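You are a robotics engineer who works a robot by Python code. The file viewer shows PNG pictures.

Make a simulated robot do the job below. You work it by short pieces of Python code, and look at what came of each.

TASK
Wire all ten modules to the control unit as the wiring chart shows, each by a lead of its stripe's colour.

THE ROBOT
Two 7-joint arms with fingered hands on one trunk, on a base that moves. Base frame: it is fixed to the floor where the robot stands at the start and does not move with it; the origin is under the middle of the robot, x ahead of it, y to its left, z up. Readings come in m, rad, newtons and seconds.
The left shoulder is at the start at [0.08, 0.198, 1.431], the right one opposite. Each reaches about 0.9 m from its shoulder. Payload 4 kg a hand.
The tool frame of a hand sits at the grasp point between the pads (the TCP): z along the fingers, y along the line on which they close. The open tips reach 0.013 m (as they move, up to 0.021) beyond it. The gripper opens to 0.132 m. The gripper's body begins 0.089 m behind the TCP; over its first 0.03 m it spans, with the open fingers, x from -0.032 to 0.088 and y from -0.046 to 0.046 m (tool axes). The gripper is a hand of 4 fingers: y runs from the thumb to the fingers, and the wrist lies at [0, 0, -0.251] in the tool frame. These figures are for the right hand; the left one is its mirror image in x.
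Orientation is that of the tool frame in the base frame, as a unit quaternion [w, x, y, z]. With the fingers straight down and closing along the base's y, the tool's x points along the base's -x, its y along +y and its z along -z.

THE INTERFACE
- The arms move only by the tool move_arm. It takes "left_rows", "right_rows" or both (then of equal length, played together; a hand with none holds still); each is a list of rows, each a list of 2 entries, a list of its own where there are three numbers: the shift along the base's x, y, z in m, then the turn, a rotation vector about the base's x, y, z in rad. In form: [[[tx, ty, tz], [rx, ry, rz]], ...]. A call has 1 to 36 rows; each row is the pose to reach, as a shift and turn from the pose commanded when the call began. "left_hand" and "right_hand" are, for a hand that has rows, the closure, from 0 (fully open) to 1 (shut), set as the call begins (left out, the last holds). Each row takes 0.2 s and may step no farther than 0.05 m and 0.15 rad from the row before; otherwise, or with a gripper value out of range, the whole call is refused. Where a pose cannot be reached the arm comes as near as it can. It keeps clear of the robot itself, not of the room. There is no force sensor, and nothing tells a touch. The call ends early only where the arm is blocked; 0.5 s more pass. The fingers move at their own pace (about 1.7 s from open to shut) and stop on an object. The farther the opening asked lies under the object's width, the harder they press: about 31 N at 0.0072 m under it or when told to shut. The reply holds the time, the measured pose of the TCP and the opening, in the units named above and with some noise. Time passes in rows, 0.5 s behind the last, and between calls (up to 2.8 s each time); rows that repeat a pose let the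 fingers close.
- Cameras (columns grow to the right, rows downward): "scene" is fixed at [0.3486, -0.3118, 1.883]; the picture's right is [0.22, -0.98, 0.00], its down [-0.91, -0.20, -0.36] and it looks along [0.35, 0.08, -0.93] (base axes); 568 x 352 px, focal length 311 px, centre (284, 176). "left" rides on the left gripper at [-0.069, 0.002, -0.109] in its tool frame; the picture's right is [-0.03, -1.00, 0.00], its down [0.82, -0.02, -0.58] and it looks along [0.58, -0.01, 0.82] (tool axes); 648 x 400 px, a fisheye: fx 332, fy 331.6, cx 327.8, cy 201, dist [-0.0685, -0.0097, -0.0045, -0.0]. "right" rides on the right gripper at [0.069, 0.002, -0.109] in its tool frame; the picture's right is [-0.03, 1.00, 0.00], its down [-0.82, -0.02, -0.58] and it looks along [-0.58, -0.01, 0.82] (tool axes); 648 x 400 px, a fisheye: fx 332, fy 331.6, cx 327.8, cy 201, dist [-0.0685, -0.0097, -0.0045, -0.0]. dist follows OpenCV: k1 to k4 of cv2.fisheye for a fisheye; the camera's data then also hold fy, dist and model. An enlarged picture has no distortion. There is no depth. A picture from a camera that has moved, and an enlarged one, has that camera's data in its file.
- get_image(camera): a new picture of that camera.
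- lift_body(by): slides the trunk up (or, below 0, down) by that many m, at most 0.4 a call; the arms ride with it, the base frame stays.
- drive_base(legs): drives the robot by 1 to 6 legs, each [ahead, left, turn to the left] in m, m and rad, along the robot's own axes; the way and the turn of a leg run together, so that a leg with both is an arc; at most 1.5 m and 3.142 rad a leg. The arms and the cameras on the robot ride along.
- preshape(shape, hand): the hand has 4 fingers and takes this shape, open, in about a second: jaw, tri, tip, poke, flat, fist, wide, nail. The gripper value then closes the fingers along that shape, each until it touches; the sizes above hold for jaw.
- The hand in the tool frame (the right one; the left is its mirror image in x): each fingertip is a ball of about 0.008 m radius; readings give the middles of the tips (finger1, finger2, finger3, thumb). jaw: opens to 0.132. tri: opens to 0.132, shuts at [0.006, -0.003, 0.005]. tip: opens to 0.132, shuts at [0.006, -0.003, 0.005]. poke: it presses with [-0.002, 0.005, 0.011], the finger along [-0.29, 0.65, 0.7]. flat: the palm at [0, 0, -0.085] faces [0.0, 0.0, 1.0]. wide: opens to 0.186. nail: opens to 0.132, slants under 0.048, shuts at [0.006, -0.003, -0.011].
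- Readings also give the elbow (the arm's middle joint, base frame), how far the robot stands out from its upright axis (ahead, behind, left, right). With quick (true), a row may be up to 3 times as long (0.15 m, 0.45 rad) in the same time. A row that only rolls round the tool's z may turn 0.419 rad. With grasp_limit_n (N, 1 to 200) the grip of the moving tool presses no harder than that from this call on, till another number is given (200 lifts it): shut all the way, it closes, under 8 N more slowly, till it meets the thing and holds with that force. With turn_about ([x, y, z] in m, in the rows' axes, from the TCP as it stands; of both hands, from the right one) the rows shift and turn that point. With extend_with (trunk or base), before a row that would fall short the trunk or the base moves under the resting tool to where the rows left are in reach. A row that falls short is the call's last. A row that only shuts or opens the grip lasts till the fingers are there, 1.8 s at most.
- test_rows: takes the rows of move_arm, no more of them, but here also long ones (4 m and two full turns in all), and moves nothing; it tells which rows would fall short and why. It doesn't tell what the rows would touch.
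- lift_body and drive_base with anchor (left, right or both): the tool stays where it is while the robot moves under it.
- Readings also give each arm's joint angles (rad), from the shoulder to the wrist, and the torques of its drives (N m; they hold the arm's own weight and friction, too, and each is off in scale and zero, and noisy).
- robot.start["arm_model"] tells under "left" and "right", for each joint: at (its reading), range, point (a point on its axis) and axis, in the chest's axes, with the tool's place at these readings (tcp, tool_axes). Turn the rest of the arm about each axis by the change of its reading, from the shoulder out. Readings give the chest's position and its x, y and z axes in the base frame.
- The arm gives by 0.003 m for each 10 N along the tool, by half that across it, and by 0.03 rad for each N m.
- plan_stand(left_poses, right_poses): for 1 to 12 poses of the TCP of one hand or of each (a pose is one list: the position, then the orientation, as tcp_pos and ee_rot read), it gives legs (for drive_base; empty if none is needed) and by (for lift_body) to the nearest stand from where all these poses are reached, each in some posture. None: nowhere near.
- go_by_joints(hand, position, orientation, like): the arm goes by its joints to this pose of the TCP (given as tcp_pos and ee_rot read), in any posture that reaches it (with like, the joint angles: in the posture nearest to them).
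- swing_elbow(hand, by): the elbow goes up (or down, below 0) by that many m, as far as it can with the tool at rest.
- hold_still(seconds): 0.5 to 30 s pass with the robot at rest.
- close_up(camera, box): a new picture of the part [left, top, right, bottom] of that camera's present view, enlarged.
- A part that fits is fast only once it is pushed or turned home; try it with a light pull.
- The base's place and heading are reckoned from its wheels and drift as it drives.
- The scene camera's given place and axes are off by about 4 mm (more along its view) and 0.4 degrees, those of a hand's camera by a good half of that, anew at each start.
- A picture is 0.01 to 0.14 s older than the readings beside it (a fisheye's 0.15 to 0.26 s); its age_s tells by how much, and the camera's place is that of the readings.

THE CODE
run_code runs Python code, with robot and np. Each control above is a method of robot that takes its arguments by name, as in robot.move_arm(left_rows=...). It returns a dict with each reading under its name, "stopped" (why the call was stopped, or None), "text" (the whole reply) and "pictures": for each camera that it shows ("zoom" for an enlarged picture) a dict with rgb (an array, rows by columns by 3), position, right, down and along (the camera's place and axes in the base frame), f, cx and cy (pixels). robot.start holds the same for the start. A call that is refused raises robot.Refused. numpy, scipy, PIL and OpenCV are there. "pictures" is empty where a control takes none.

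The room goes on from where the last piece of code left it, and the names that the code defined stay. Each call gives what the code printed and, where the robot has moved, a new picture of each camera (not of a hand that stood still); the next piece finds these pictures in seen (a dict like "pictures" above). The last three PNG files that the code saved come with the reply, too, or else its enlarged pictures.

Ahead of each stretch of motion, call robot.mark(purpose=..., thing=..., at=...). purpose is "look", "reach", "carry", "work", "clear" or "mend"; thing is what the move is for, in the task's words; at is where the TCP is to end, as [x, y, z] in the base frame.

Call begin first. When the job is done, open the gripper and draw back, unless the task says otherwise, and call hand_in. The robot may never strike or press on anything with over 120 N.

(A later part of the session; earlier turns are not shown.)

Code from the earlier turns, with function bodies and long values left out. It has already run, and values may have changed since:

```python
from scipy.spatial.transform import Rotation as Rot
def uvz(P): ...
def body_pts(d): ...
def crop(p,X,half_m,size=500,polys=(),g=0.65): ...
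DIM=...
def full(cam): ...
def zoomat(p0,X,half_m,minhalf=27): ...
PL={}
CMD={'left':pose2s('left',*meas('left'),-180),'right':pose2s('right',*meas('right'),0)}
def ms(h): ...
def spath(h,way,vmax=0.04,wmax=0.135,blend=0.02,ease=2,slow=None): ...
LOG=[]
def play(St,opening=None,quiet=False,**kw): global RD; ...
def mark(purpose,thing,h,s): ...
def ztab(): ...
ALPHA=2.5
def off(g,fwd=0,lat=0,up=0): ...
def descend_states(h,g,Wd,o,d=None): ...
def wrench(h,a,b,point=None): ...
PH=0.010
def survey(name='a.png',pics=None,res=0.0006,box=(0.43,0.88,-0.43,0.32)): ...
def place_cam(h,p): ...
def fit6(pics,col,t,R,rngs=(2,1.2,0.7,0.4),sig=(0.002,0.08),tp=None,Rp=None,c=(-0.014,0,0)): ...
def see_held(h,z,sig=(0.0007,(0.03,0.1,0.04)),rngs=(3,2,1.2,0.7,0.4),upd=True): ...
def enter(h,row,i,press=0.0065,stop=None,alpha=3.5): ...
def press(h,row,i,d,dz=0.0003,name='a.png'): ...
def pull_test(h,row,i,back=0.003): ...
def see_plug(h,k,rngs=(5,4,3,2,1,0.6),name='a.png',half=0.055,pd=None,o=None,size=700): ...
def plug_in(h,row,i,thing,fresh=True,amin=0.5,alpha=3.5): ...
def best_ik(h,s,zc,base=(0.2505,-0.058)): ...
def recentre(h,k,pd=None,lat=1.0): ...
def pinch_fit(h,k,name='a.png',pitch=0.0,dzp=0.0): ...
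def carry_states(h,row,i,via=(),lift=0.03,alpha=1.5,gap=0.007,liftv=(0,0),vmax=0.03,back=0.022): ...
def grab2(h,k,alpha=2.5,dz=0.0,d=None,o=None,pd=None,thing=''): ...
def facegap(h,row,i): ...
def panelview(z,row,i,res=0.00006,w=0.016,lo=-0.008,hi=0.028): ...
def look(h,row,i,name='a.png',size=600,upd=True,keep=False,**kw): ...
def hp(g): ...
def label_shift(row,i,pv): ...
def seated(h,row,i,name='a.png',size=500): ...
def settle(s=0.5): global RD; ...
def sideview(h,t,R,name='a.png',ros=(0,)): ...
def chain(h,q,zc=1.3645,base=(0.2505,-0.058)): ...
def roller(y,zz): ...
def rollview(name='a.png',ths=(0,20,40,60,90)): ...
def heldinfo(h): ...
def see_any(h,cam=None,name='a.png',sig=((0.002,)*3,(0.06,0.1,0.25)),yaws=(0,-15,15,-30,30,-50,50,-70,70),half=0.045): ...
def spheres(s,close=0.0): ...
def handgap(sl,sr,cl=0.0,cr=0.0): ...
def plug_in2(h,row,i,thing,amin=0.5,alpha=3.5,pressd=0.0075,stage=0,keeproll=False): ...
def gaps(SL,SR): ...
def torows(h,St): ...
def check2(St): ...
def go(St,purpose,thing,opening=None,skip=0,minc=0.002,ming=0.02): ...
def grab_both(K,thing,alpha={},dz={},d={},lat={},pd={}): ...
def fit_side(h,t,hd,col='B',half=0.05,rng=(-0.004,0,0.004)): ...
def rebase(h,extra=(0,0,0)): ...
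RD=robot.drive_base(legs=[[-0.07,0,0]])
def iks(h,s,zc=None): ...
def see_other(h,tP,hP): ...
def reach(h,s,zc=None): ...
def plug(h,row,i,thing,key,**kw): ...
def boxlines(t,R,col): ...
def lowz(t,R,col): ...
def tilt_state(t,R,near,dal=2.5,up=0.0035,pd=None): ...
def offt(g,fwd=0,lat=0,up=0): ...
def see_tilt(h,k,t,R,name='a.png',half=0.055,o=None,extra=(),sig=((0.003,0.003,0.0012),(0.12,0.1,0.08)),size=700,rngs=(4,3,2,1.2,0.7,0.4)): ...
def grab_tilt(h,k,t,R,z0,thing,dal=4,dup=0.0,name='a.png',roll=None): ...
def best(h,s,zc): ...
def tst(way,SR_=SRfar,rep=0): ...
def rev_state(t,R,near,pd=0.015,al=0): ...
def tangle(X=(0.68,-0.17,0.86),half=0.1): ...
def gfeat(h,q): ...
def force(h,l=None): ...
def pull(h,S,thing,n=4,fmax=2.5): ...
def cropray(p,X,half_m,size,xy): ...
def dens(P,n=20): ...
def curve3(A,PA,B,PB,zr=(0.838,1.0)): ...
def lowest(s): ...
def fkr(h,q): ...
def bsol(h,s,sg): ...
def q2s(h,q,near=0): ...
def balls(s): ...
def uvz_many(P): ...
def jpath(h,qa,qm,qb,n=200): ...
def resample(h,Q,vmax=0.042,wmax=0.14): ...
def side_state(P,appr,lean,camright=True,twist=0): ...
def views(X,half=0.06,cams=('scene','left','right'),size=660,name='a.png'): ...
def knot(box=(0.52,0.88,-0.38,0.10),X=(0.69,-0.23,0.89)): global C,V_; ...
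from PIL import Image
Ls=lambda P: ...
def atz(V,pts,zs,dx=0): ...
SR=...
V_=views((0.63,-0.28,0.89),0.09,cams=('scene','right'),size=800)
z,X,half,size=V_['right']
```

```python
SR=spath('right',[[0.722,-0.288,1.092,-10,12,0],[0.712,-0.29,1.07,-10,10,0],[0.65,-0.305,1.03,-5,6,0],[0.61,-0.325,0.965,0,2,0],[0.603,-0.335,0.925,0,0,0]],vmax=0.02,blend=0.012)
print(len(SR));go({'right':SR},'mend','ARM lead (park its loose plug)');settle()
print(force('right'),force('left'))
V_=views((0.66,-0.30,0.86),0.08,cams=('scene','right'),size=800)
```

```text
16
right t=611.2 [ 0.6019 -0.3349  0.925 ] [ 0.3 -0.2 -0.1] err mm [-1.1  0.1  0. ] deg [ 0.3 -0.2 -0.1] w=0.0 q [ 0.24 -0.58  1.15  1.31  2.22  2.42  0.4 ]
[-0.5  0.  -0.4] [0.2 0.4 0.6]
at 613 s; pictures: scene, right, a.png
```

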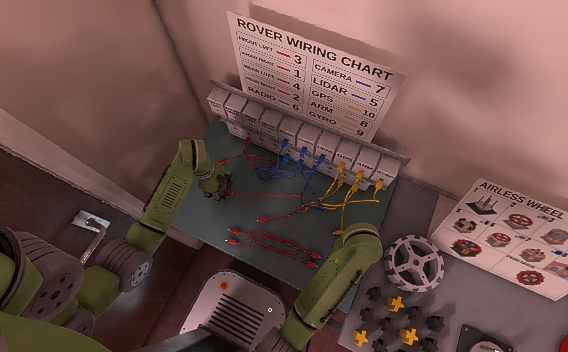

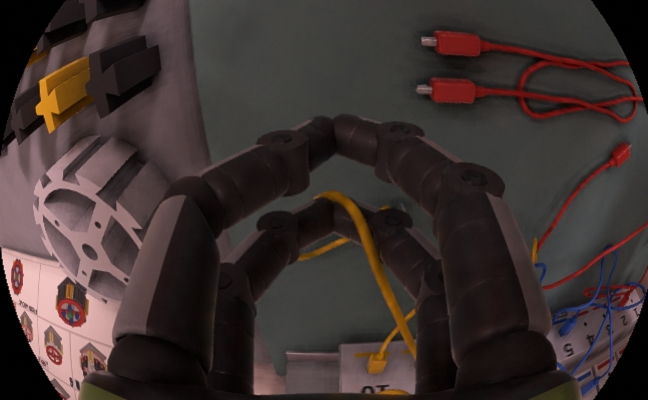

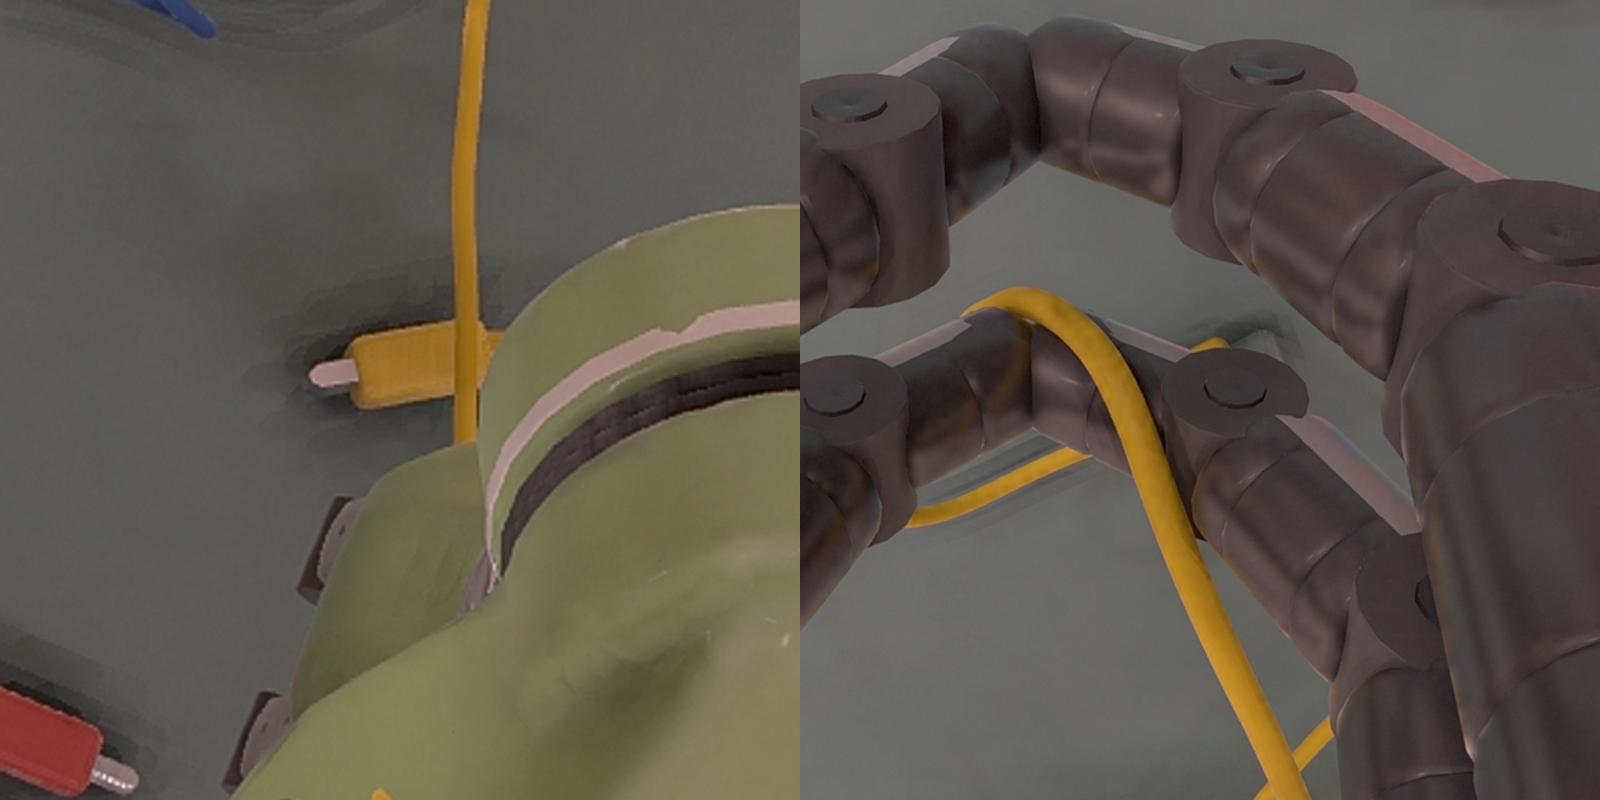

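```python
print(CMD,ms('right').round(3))
SR=spath('right',[[0.62,-0.36,0.885,0,0,0]],vmax=0.02)
if go({'right':SR},'clear','ARM lead (park its loose plug)'):
    c=CMD['right'];SR=np.r_[[c]*3,spath('right',[c+[-0.012,0,0.04,0,0,0],[0.60,-0.34,0.97,25,0,0]],vmax=0.025)]
    go({'right':SR},'clear','ARM lead (park its loose plug)',{'right':0.035});settle()
C=survey('b.png',res=0.0004,box=(0.52,0.88,-0.43,0.12));V_=views((0.715,-0.19,0.89),0.075,cams=('scene','left','right'),size=660)
```

```text
{'left': array([  0.625,   0.092,   0.89 , -84.   ,   8.   ,   0.   ]), 'right': array([ 0.603, -0.335,  0.925,  0.   , -0.   ,  0.   ])} [ 0.602 -0.335  0.925  0.198 -0.203 -0.253]
right t=616.4 [ 0.6192 -0.3587  0.8844] [ 0.2 -0.3 -0.2] err mm [-0.8  1.3 -0.6] deg [ 0.2 -0.3 -0.2] w=0.0 q [ 0.3  -0.44  1.    1.24  2.32  2.26  0.45]
right t=620.2 [ 0.5978 -0.3403  0.9704] [25.2 -0.4 -0.3] err mm [-2.2 -0.3  0.4] deg [ 0.2 -0.4 -0.3] w=33.1 q [ 0.28 -0.67  1.4   1.21  2.13  2.52 -0.16]
0 R [0.8571 0.1357] 2 n 45 area 229
1 R [0.7145 0.1916] 132 n 26 area 243
2 R [0.6323 0.1169] 102 n 38 area 406
3 R [ 0.5936 -0.0426] 125 n 75 area 438
4 R [ 0.57   -0.2734] -86 n 50 area 446
5 R [ 0.539  -0.2723] -87 n 57 area 434
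6 R [0.522 0.03 ] 104 n 61 area 428
7 R [0.488  0.0214] 104 n 47 area 434
8 B [ 0.8473 -0.025 ] 0 n 29 area 229
9 B [ 0.8421 -0.0702] 48 n 16 area 243
10 B [ 0.85  -0.134] 1 n 31 area 224
11 Y [ 0.8475 -0.242 ] -8 n 19 area 224
12 Y [ 0.85   -0.2951] -11 n 34 area 306
13 Y [ 0.7281 -0.2651] 52 n 30 area 592
at 621 s; pictures: scene, right, b.png, a.png
```

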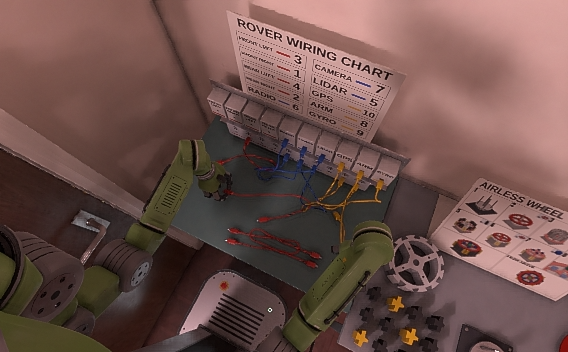

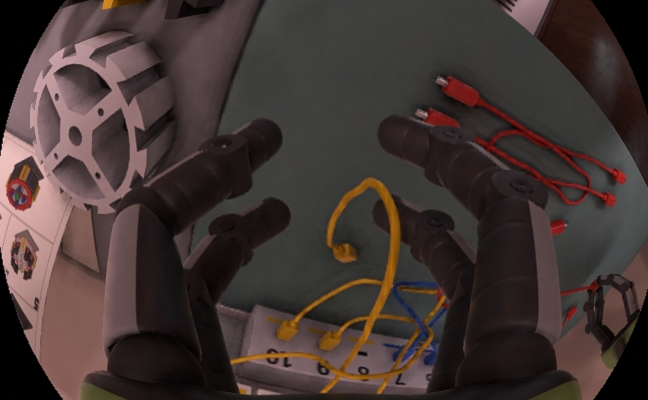

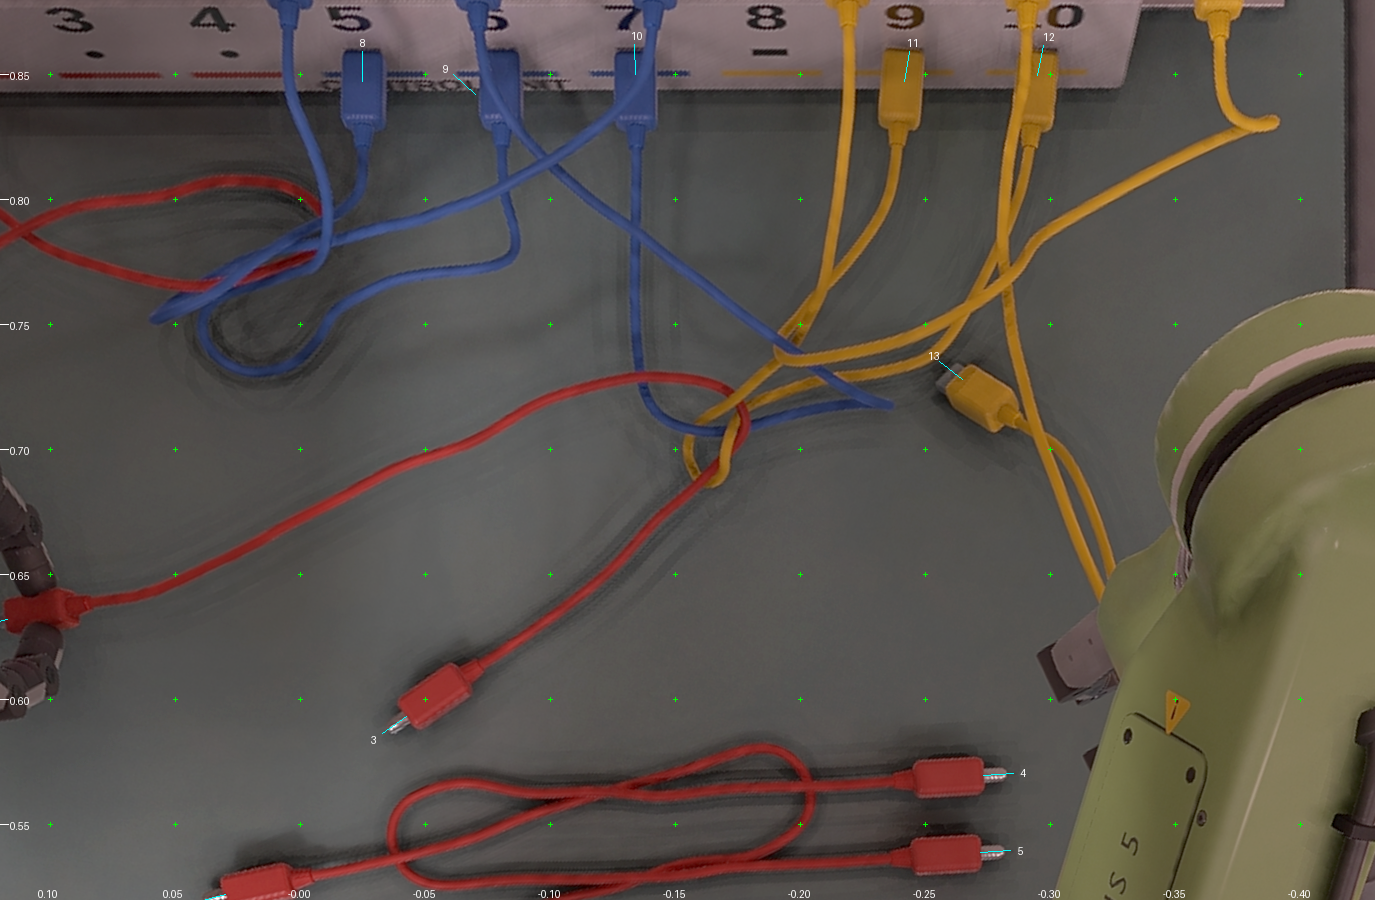

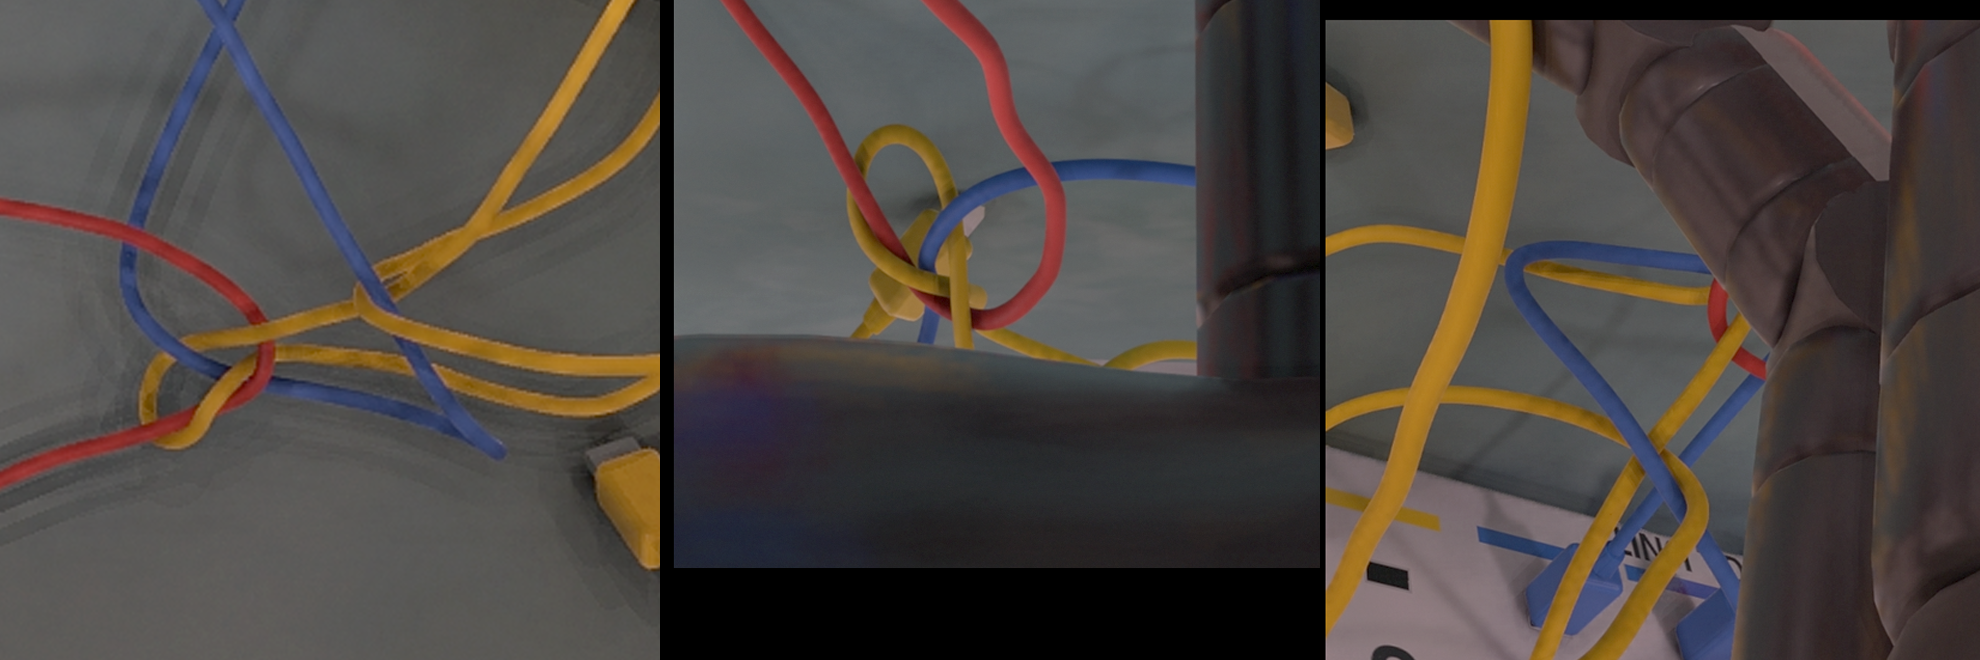

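```python
V_=views((0.705,-0.18,0.885),0.045,cams=('scene','left'),size=950)
```

```text
at 621 s; pictures: a.png
```

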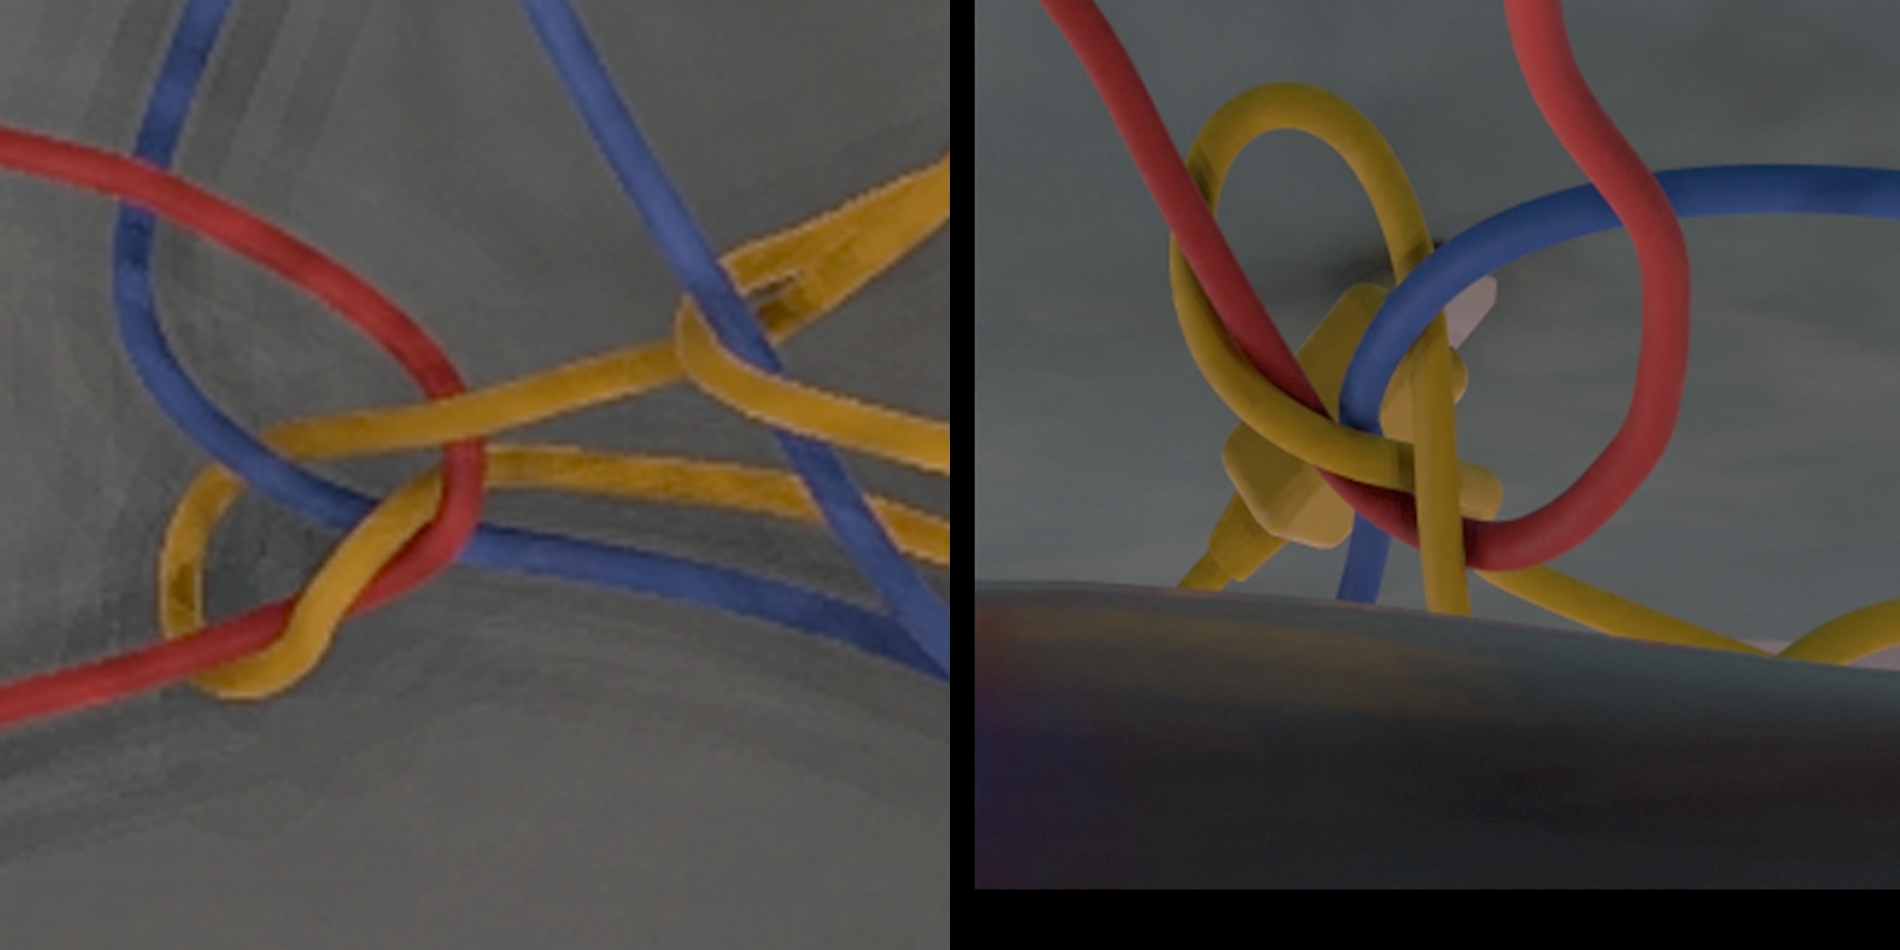

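```python
Ls=lambda P:[(x-950,y) for x,y in P]
print('L');a=curve3(V_['scene'],[(450,418),(370,430),(290,440),(215,480),(185,540),(183,610),(200,665)],V_['left'],Ls([(1450,610),(1440,500),(1432,380),(1422,280),(1395,200),(1360,140),(1320,112),(1285,105)]))
print('Rr');b=curve3(V_['scene'],[(230,685),(275,675),(305,640),(335,585),(380,525),(430,485),(500,468),(600,475),(760,495)],V_['left'],Ls([(1285,105),(1240,122),(1205,175),(1192,250),(1205,330),(1250,400),(1320,445),(1400,465),(1480,490),(1500,585),(1620,620),(1760,660)]))
print('R4');c=curve3(V_['scene'],[(20,700),(120,672),(220,640),(300,615),(380,585),(440,555),(462,500),(460,440),(420,350),(300,265),(150,180),(20,148)],V_['left'],Ls([(1065,0),(1150,150),(1230,300),(1300,400),(1350,485),(1420,530),(1500,548),(1570,520),(1640,440),(1665,320),(1650,210),(1570,110),(1530,0)]))
print('B3');d=curve3(V_['scene'],[(160,110),(130,250),(150,380),(240,460),(340,510),(480,545),(640,570)],V_['left'],Ls([(1895,195),(1760,188),(1620,203),(1480,255),(1400,320),(1362,400),(1365,500),(1355,600)]))
```

```text
L
   (450, 418) []
   (370, 430) [array([ 0.7037, -0.1695,  0.8885])]
   (290, 440) [array([ 0.702 , -0.1625,  0.8801])]
   (215, 480) [array([ 0.6985, -0.1569,  0.8688])]
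   (185, 540) [array([ 0.6935, -0.1563,  0.8626])]
   (183, 610) []
   (200, 665) []
Rr
   (230, 685) []
   (275, 675) [array([ 0.6859, -0.1695,  0.8591]), array([ 0.6822, -0.1703,  0.873 ])]
   (305, 640) [array([ 0.6912, -0.1705,  0.856 ]), array([ 0.6849, -0.1718,  0.8789])]
   (335, 585) [array([ 0.6899, -0.1724,  0.8831])]
   (380, 525) [array([ 0.6965, -0.174 ,  0.8851])]
   (430, 485) [array([ 0.702 , -0.1767,  0.8853])]
   (500, 468) [array([ 0.7067, -0.1819,  0.8846])]
   (600, 475) [array([ 0.7107, -0.1907,  0.8826])]
   (760, 495) [array([ 0.7164, -0.2051,  0.8791])]
R4
   (20, 700) [array([ 0.6716, -0.1487,  0.864 ])]
   (120, 672) [array([ 0.6772, -0.1565,  0.8688])]
   (220, 640) [array([ 0.6829, -0.1642,  0.8738])]
   (300, 615) [array([ 0.6874, -0.1702,  0.8767])]
   (380, 585) [array([ 0.6926, -0.1761,  0.8803])]
   (440, 555) [array([ 0.6966, -0.1802,  0.884 ])]
   (462, 500) [array([ 0.7013, -0.1801,  0.888 ])]
   (460, 440) [array([ 0.7059, -0.1777,  0.8906]), array([ 0.7194, -0.1753,  0.8448])]
   (420, 350) [array([ 0.7117, -0.1708,  0.8924]), array([ 0.722 , -0.1688,  0.8583])]
   (300, 265) [array([ 0.7145, -0.1572,  0.8925]), array([ 0.7219, -0.1554,  0.8683])]
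   (150, 180) []
   (20, 148) []
B3
   (160, 110) [array([ 0.729 , -0.137 ,  0.8732])]
   (130, 250) [array([ 0.7145, -0.1404,  0.8741])]
   (150, 380) [array([ 0.7026, -0.1478,  0.8771])]
   (240, 460) [array([ 0.6986, -0.1589,  0.8784]), array([ 0.6945, -0.1599,  0.8928])]
   (340, 510) [array([ 0.6974, -0.1697,  0.8812]), array([ 0.6971, -0.1698,  0.8823])]
   (480, 545) [array([ 0.7017, -0.1828,  0.8752]), array([ 0.7   , -0.1831,  0.881 ])]
   (640, 570) [array([ 0.7088, -0.1973,  0.8657]), array([ 0.7017, -0.198 ,  0.8901])]
at 621 s; pictures: none, as the robot has not moved
```

```python
print(ztab(),PH,ALPHA)
c3=[c for c in C if c['col']=='R' and np.linalg.norm(uvz(c['t'])[:2]-[0.594,-0.043])<0.01] if 'col' in C[0] else None
print(C[3].keys())
PL['R4b']=(C[3]['t'],C[3]['R'])
g=np.array([0.675,0.055,ztab()+PH,-88,0,0])
SL=spath('left',[g+[0,0.003,0.02,0,0,0],g],vmax=0.025,slow=(0.008,0.004))
b=LOG[-1]
if go({'left':SL},'carry','red lead (set its long end down)'):
    print(force('left'))
    g2=rev_state(*PL['R4b'],-60,pd=0.012);pre=off(g2,0,0,0.04);print(g2.round(4))
    SL=np.r_[[g,g],spath('left',[g+[0,0,0.012,0,0,0],g+[-0.01,-0.01,0.045,3,0,0],pre],vmax=0.03)]
    go({'left':SL},'reach','red lead (short tail)',{'left':0.0215});settle()
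    see_plug('left','R4b');V_=views((0.70,-0.12,0.87),0.13,cams=('scene','left'),size=800,name='b.png')
```

```text
0.8400643684263336 0.01 2.5
dict_keys(['col', 't', 'R', 'area', 'score'])
left t=622.4 [0.6762 0.0531 0.8507] [-88.   -0.3  -0.2] err mm [ 1.2 -1.9  0.6] deg [ 0.  -0.3 -0.2] w=6.1 q [-0.17 -0.23  1.05  0.79  2.49  1.97 -0.44]
[ 1.1 -0.3 -1.6]
[  0.6006  -0.0524   0.8496 -54.5468   0.       0.    ]
left t=625.3 [ 0.6021 -0.0527  0.8892] [-54.6  -0.4   0. ] err mm [ 1.5 -0.3 -0.4] deg [-0.  -0.4  0. ] w=20.0 q [-0.5  -0.42  1.11  1.07  2.36  2.2   0.35]
R4b left [ 0.5992 -0.0504] hd 131.6 moved [ 5.6 -7.7] n 58 res 0.04 | free dz 0.9 ypr [ 0.1  1.1 -0.4] 64
at 626 s; pictures: scene, left, a.png, b.png
```

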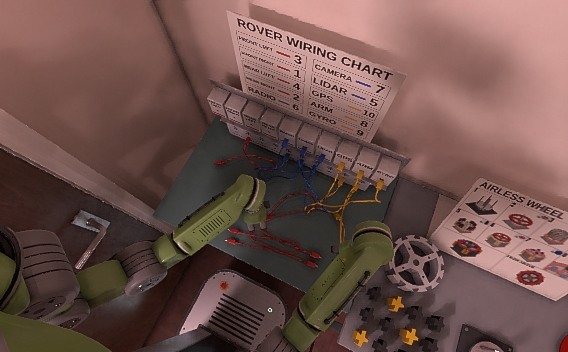

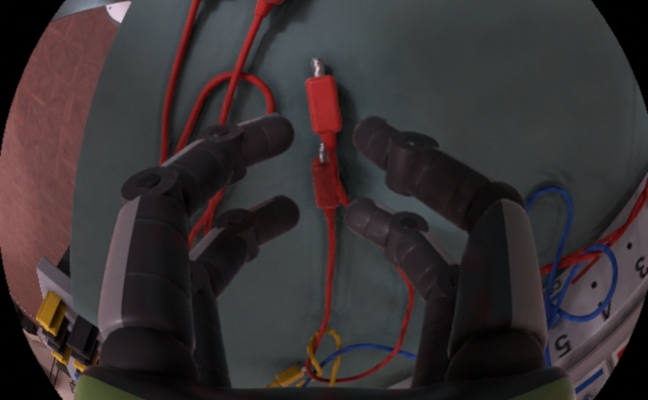

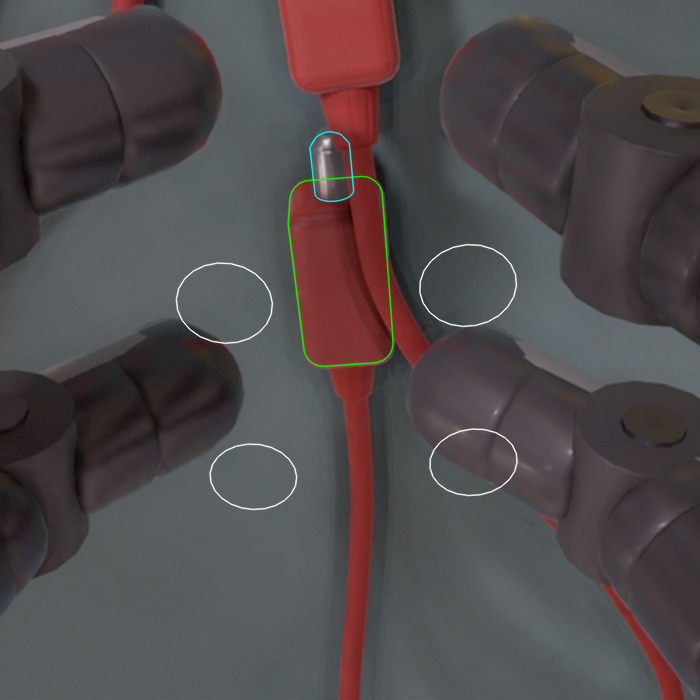

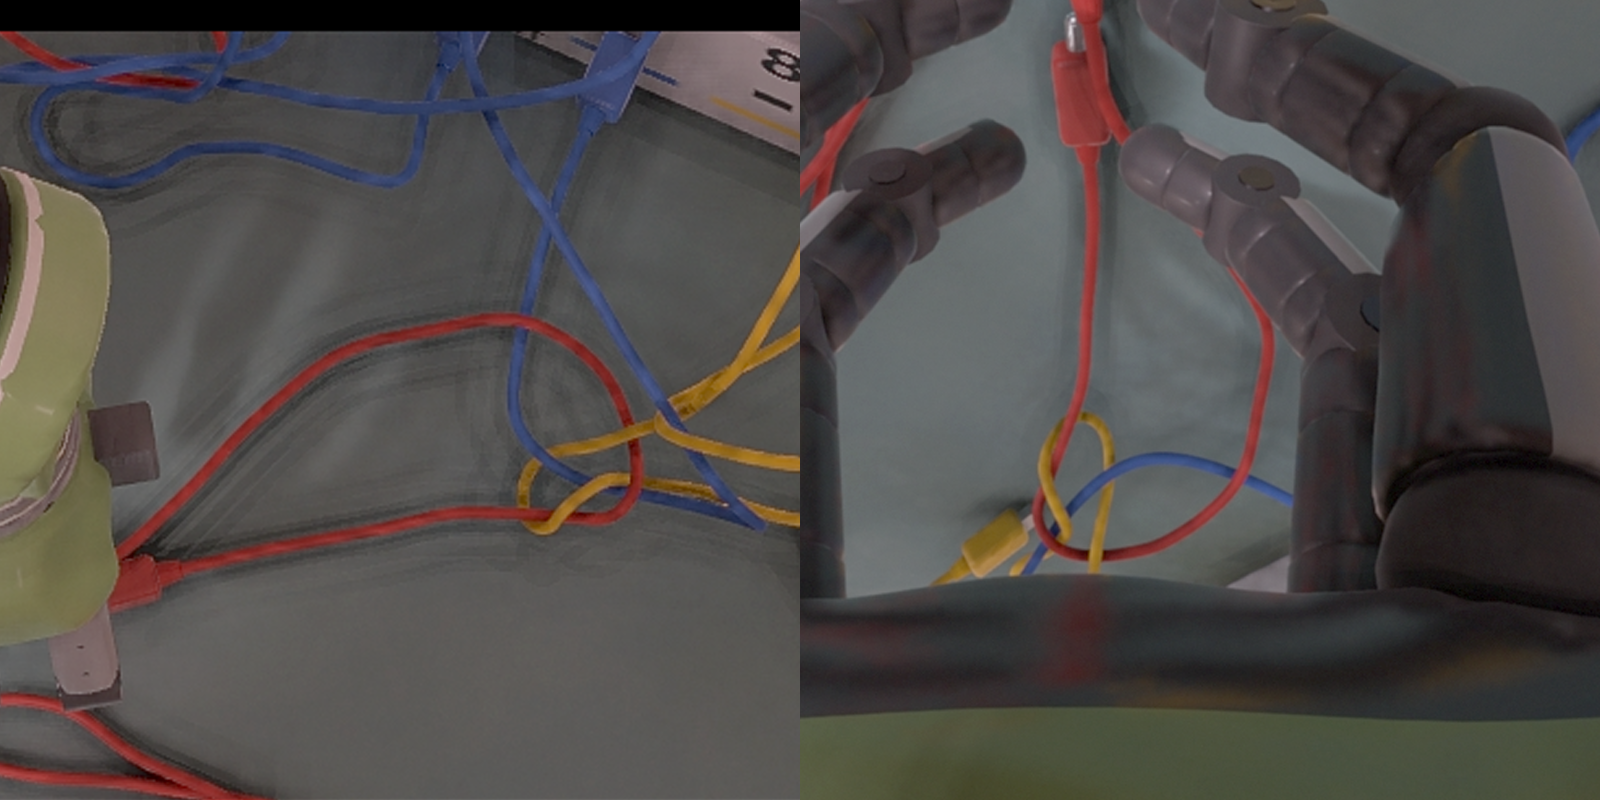

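```python
V2=views((0.59,-0.035,0.86),0.05,cams=('left',),size=800,name='b.png')
V_=views((0.705,-0.18,0.885),0.05,cams=('scene','left'),size=950)
```

```text
at 626 s; pictures: b.png, a.png
```

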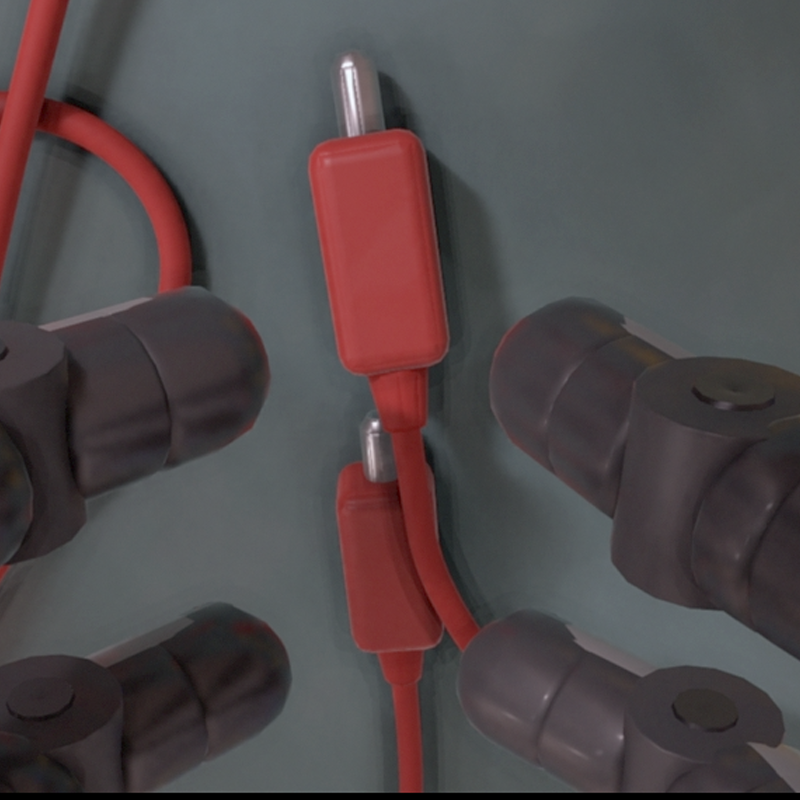

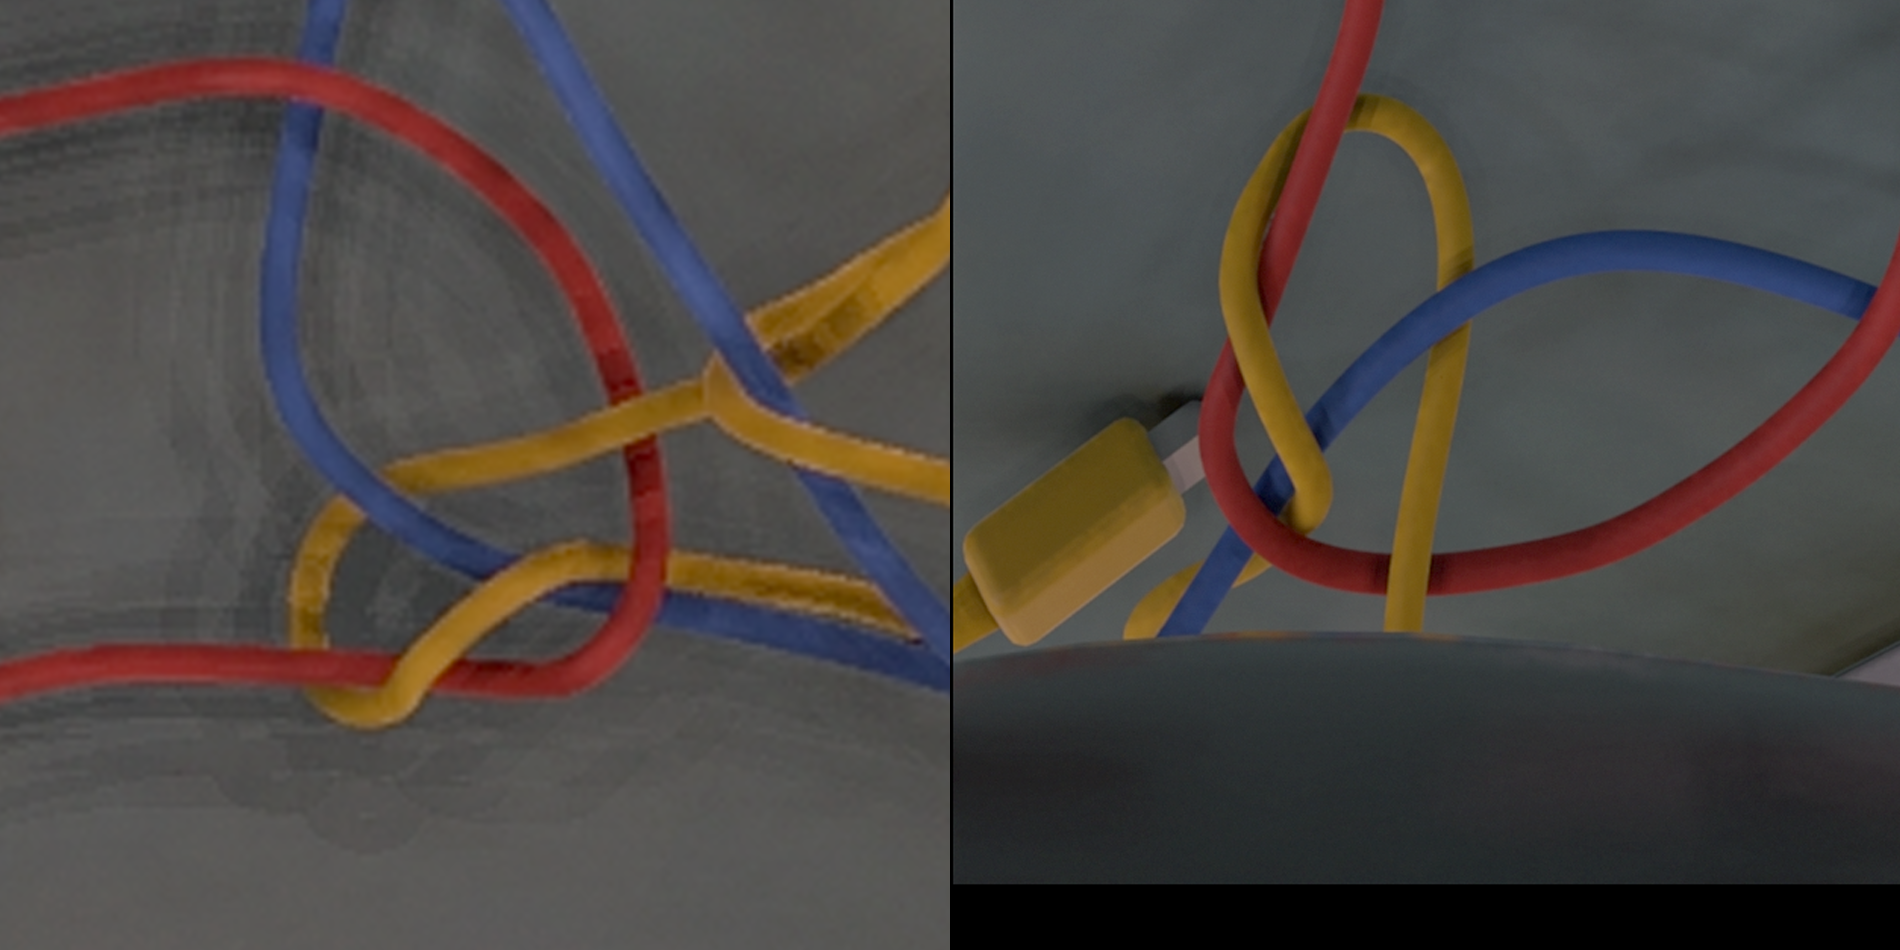

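```python
Ls=lambda P:[(x-950,y) for x,y in P]
print('L');a=curve3(V_['scene'],[(700,398),(630,420),(520,455),(400,478),(335,520),(310,590)],V_['left'],Ls([(1403,630),(1412,560),(1430,440),(1450,330),(1455,240),(1440,170),(1410,128),(1370,110)]))
print('Rr');b=curve3(V_['scene'],[(400,700),(430,660),(470,620),(530,578),(590,558),(700,572),(800,588),(900,612)],V_['left'],Ls([(1370,110),(1320,115),(1280,150),(1248,210),(1238,280),(1255,360),(1290,440),(1312,490),(1300,530),(1250,565),(1190,580),(1140,620)]))
print('R4');c=curve3(V_['scene'],[(150,662),(300,665),(400,672),(500,680),(570,678),(625,645),(648,590),(650,520),(630,410),(590,290),(500,180),(310,82)],V_['left'],Ls([(1365,0),(1330,120),(1290,230),(1250,330),(1218,410),(1228,490),(1280,545),(1360,572),(1450,575),(1600,545),(1750,460),(1860,350),(1895,270)]))
print('B3');d=curve3(V_['scene'],[(300,110),(280,300),(310,430),(380,495),(470,560),(580,600),(700,620),(850,655)],V_['left'],Ls([(1895,315),(1760,270),(1620,248),(1480,290),(1400,345),(1320,425),(1270,490),(1220,570),(1180,630)]))
```

```text
L
   (700, 398) []
   (630, 420) []
   (520, 455) []
   (400, 478) [array([ 0.6991, -0.1735,  0.8927])]
   (335, 520) [array([ 0.6997, -0.1676,  0.8652])]
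   (310, 590) [array([ 0.6942, -0.1677,  0.8555])]
Rr
   (400, 700) [array([ 0.6881, -0.1813,  0.8522]), array([ 0.6826, -0.1823,  0.8726]), array([ 0.6742, -0.1837,  0.9047])]
   (430, 660) [array([ 0.6952, -0.1821,  0.846 ]), array([ 0.6863, -0.1837,  0.8785]), array([ 0.6807, -0.1846,  0.8996])]
   (470, 620) [array([ 0.6911, -0.1859,  0.882 ]), array([ 0.6874, -0.1864,  0.8961])]
   (530, 578) [array([ 0.6973, -0.1898,  0.8845]), array([ 0.6961, -0.1899,  0.8893])]
   (590, 558) []
   (700, 572) [array([ 0.7082, -0.2054,  0.8754]), array([ 0.7067, -0.2055,  0.881 ])]
   (800, 588) [array([ 0.7136, -0.2155,  0.8669]), array([ 0.7104, -0.2156,  0.8783])]
   (900, 612) [array([ 0.7187, -0.2262,  0.8572]), array([ 0.7133, -0.2262,  0.8758])]
R4
   (150, 662) [array([ 0.6666, -0.1591,  0.905 ])]
   (300, 665) [array([ 0.6752, -0.1726,  0.8964])]
   (400, 672) [array([ 0.6897, -0.1803,  0.8567]), array([ 0.6809, -0.1818,  0.8894])]
   (500, 680) [array([ 0.6913, -0.1906,  0.8649]), array([ 0.6867, -0.1913,  0.8818])]
   (570, 678) [array([ 0.6964, -0.1971,  0.8586]), array([ 0.6909, -0.1977,  0.8784])]
   (625, 645) [array([ 0.6957, -0.2016,  0.8819])]
   (648, 590) [array([ 0.7013, -0.2015,  0.885 ])]
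   (650, 520) [array([ 0.7079, -0.1987,  0.8866])]
   (630, 410) [array([ 0.7178, -0.1921,  0.8874])]
   (590, 290) [array([ 0.7286, -0.1829,  0.8852])]
   (500, 180) [array([ 0.7369, -0.1692,  0.8809])]
   (310, 82) [array([ 0.7422, -0.1453,  0.8692])]
B3
   (300, 110) [array([ 0.7385, -0.1456,  0.8709])]
   (280, 300) [array([ 0.7183, -0.1525,  0.8693])]
   (310, 430) [array([ 0.706 , -0.1614,  0.8712])]
   (380, 495) [array([ 0.7026, -0.1711,  0.8716])]
   (470, 560) [array([ 0.699 , -0.1828,  0.8759])]
   (580, 600) [array([ 0.699 , -0.1953,  0.8791])]
   (700, 620) [array([ 0.7023, -0.2075,  0.8796])]
   (850, 655) [array([ 0.7041, -0.2233,  0.8849])]
at 626 s; pictures: none, as the robot has not moved
```

```python
t,R=PL['R4b'];t0=t+0.046*R[:,0];p=full('left');z=zoomat(p,t+0.015*R[:,0],0.055)
best_=None
for pit in (0,-8,-15):
  for dl in (-0.003,0,0.003):
    R0=R@Rot.from_rotvec([0,np.radians(-pit),0]).as_matrix()
    try:
        o=fit6([z],'R',t0+dl*R[:,0],R0,(4,3,2,1.2,0.7,0.4),(0.003,0.2))
        if best_ is None or o[2]>best_[2]: best_=o
    except Exception as e: pass
ta,Ra,n,e,sd=best_
print(uvz(ta).round(4),np.round(Rot.from_matrix(R.T@Ra).as_euler('ZYX',degrees=True),1),n,e,'rel',(R.T@(ta-t)*1000).round(1),'rear',(R.T@(ta-0.0276*Ra[:,0]-t)*1000).round(1))
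g=rev_state(t,R,-50,pd=0.007);print(g.round(4))
a=np.linspace(0,2*np.pi,24);polys=[(ta+body_pts(DIM['R'])@Ra.T,(0,255,0),True)]
for xx in(-0.007,0.029):
    for s in(1,-1): polys.append((t+np.c_[xx+0.008*np.cos(a),s*0.0192+0.008*np.sin(a),a*0+0.003]@R.T,(255,255,255),False))
Image.fromarray(crop(z,t+0.015*R[:,0],0.055,800,polys)).save('a.png')
```

```text
[ 0.5692 -0.0146  0.8479] [ 3.8 12.   1.2] 91 0.16806494427906288 rel [46.6 -1.4  1.4] rear [19.7 -3.2  7.1]
[  0.6038  -0.0556   0.8496 -48.3774   0.       0.    ]
at 626 s; pictures: a.png
```

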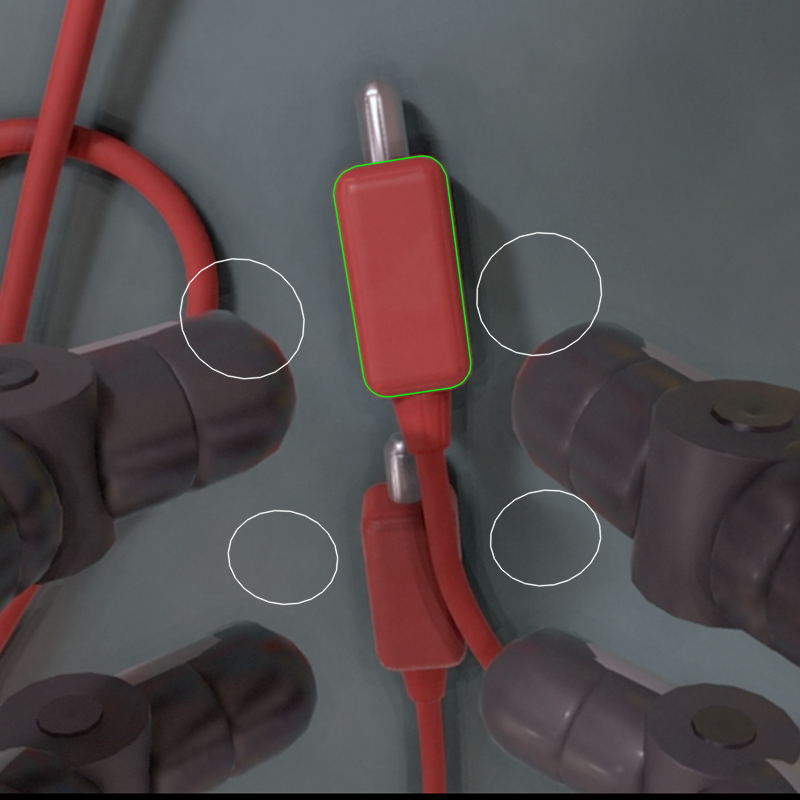

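```python
g=rev_state(t,R,-50,pd=0.007);g[3]=-51;g[4]=-4;g[2]=0.851
S=descend_states('left',g,DIM['R']['W'],0.0215);mark('reach','red lead (both plugs)','left',g);b=LOG[-1]
play({'left':S});print(wrench('left',b,LOG[-1])[0].round(1))
play({'left':[g]*3},{'left':DIM['R']['W']-0.0075});print((np.array(RD['left_fingertips'])[:,1]*1000).round(1))
V2=views((0.595,-0.04,0.852),0.05,cams=('left',),size=800,name='a.png')
```

```text
left t=628.0 [ 0.6038 -0.0553  0.8514] [-50.6  -4.    0.1] err mm [0.  0.3 0.4] deg [0.4 0.  0.1] w=21.7 q [-0.52 -0.3   0.99  0.98  2.37  2.15  0.47]
[-0.2  0.1  1.2]
left t=629.5 [ 0.6035 -0.0554  0.8502] [-50.6  -4.    0.1] err mm [-0.4  0.2 -0.8] deg [0.4 0.  0.1] w=11.3 q [-0.52 -0.3   0.99  0.98  2.37  2.14  0.47]
[ 11.9  11.8 -11.  -11.2]
at 629 s; pictures: scene, left, a.png
```

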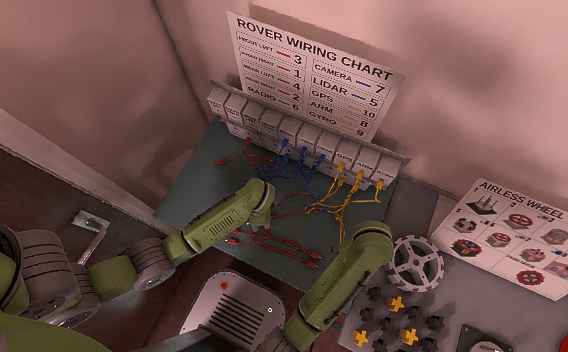

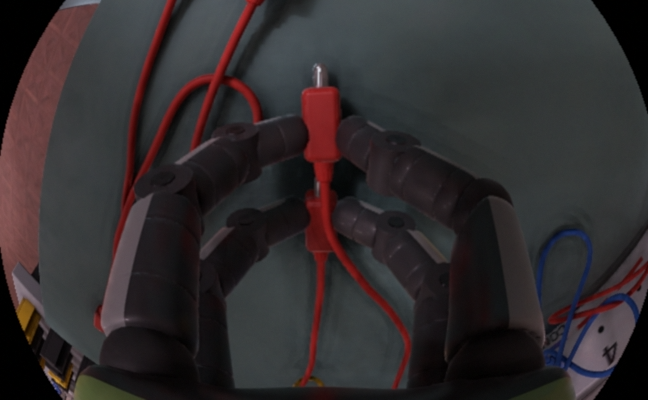

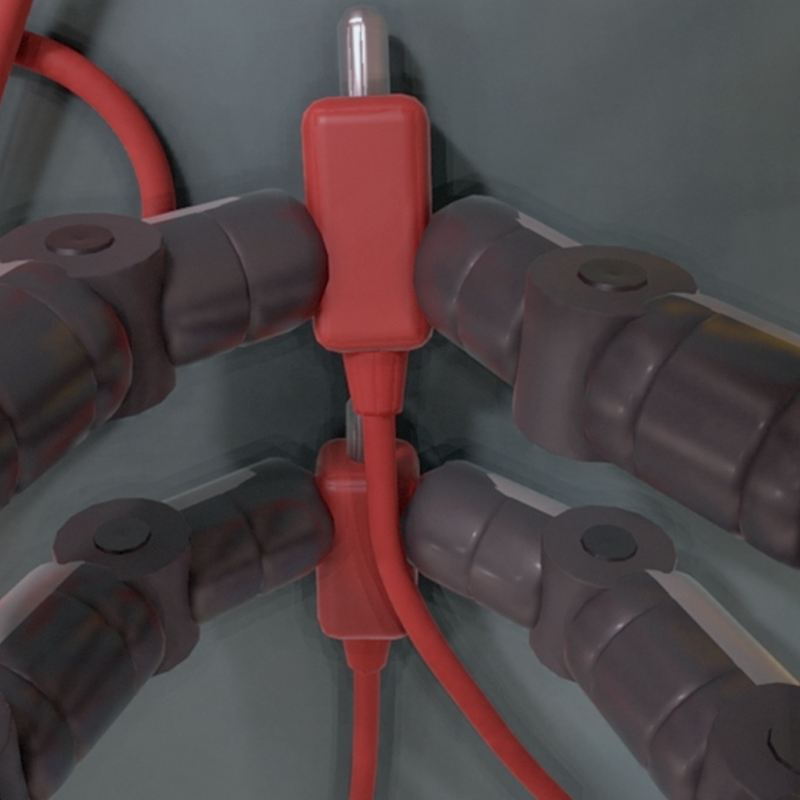

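```python
K=np.array([0.685,-0.184])
def polar(b,r,z,al=0): return np.array([K[0]+r*np.cos(np.radians(b)),K[1]+r*np.sin(np.radians(b)),z,b-180+3,al,0])
SL=spath('left',[polar(119,0.152,0.864,0),polar(107,0.150,0.872,3),polar(92,0.146,0.874,6)],vmax=0.02)
go({'left':SL},'work','red lead (feed it back through the knot)');settle()
V_=views((0.70,-0.17,0.88),0.08,cams=('scene','left'),size=900)
```

```text
left t=631.3 [ 0.6805 -0.0378  0.8742] [-84.9   6.   -0.3] err mm [0.6 0.2 0.2] deg [ 0.1  0.  -0.3] w=10.7 q [-0.32 -0.13  0.97  0.85  2.57  2.01 -0.25]
at 632 s; pictures: scene, left, a.png
```

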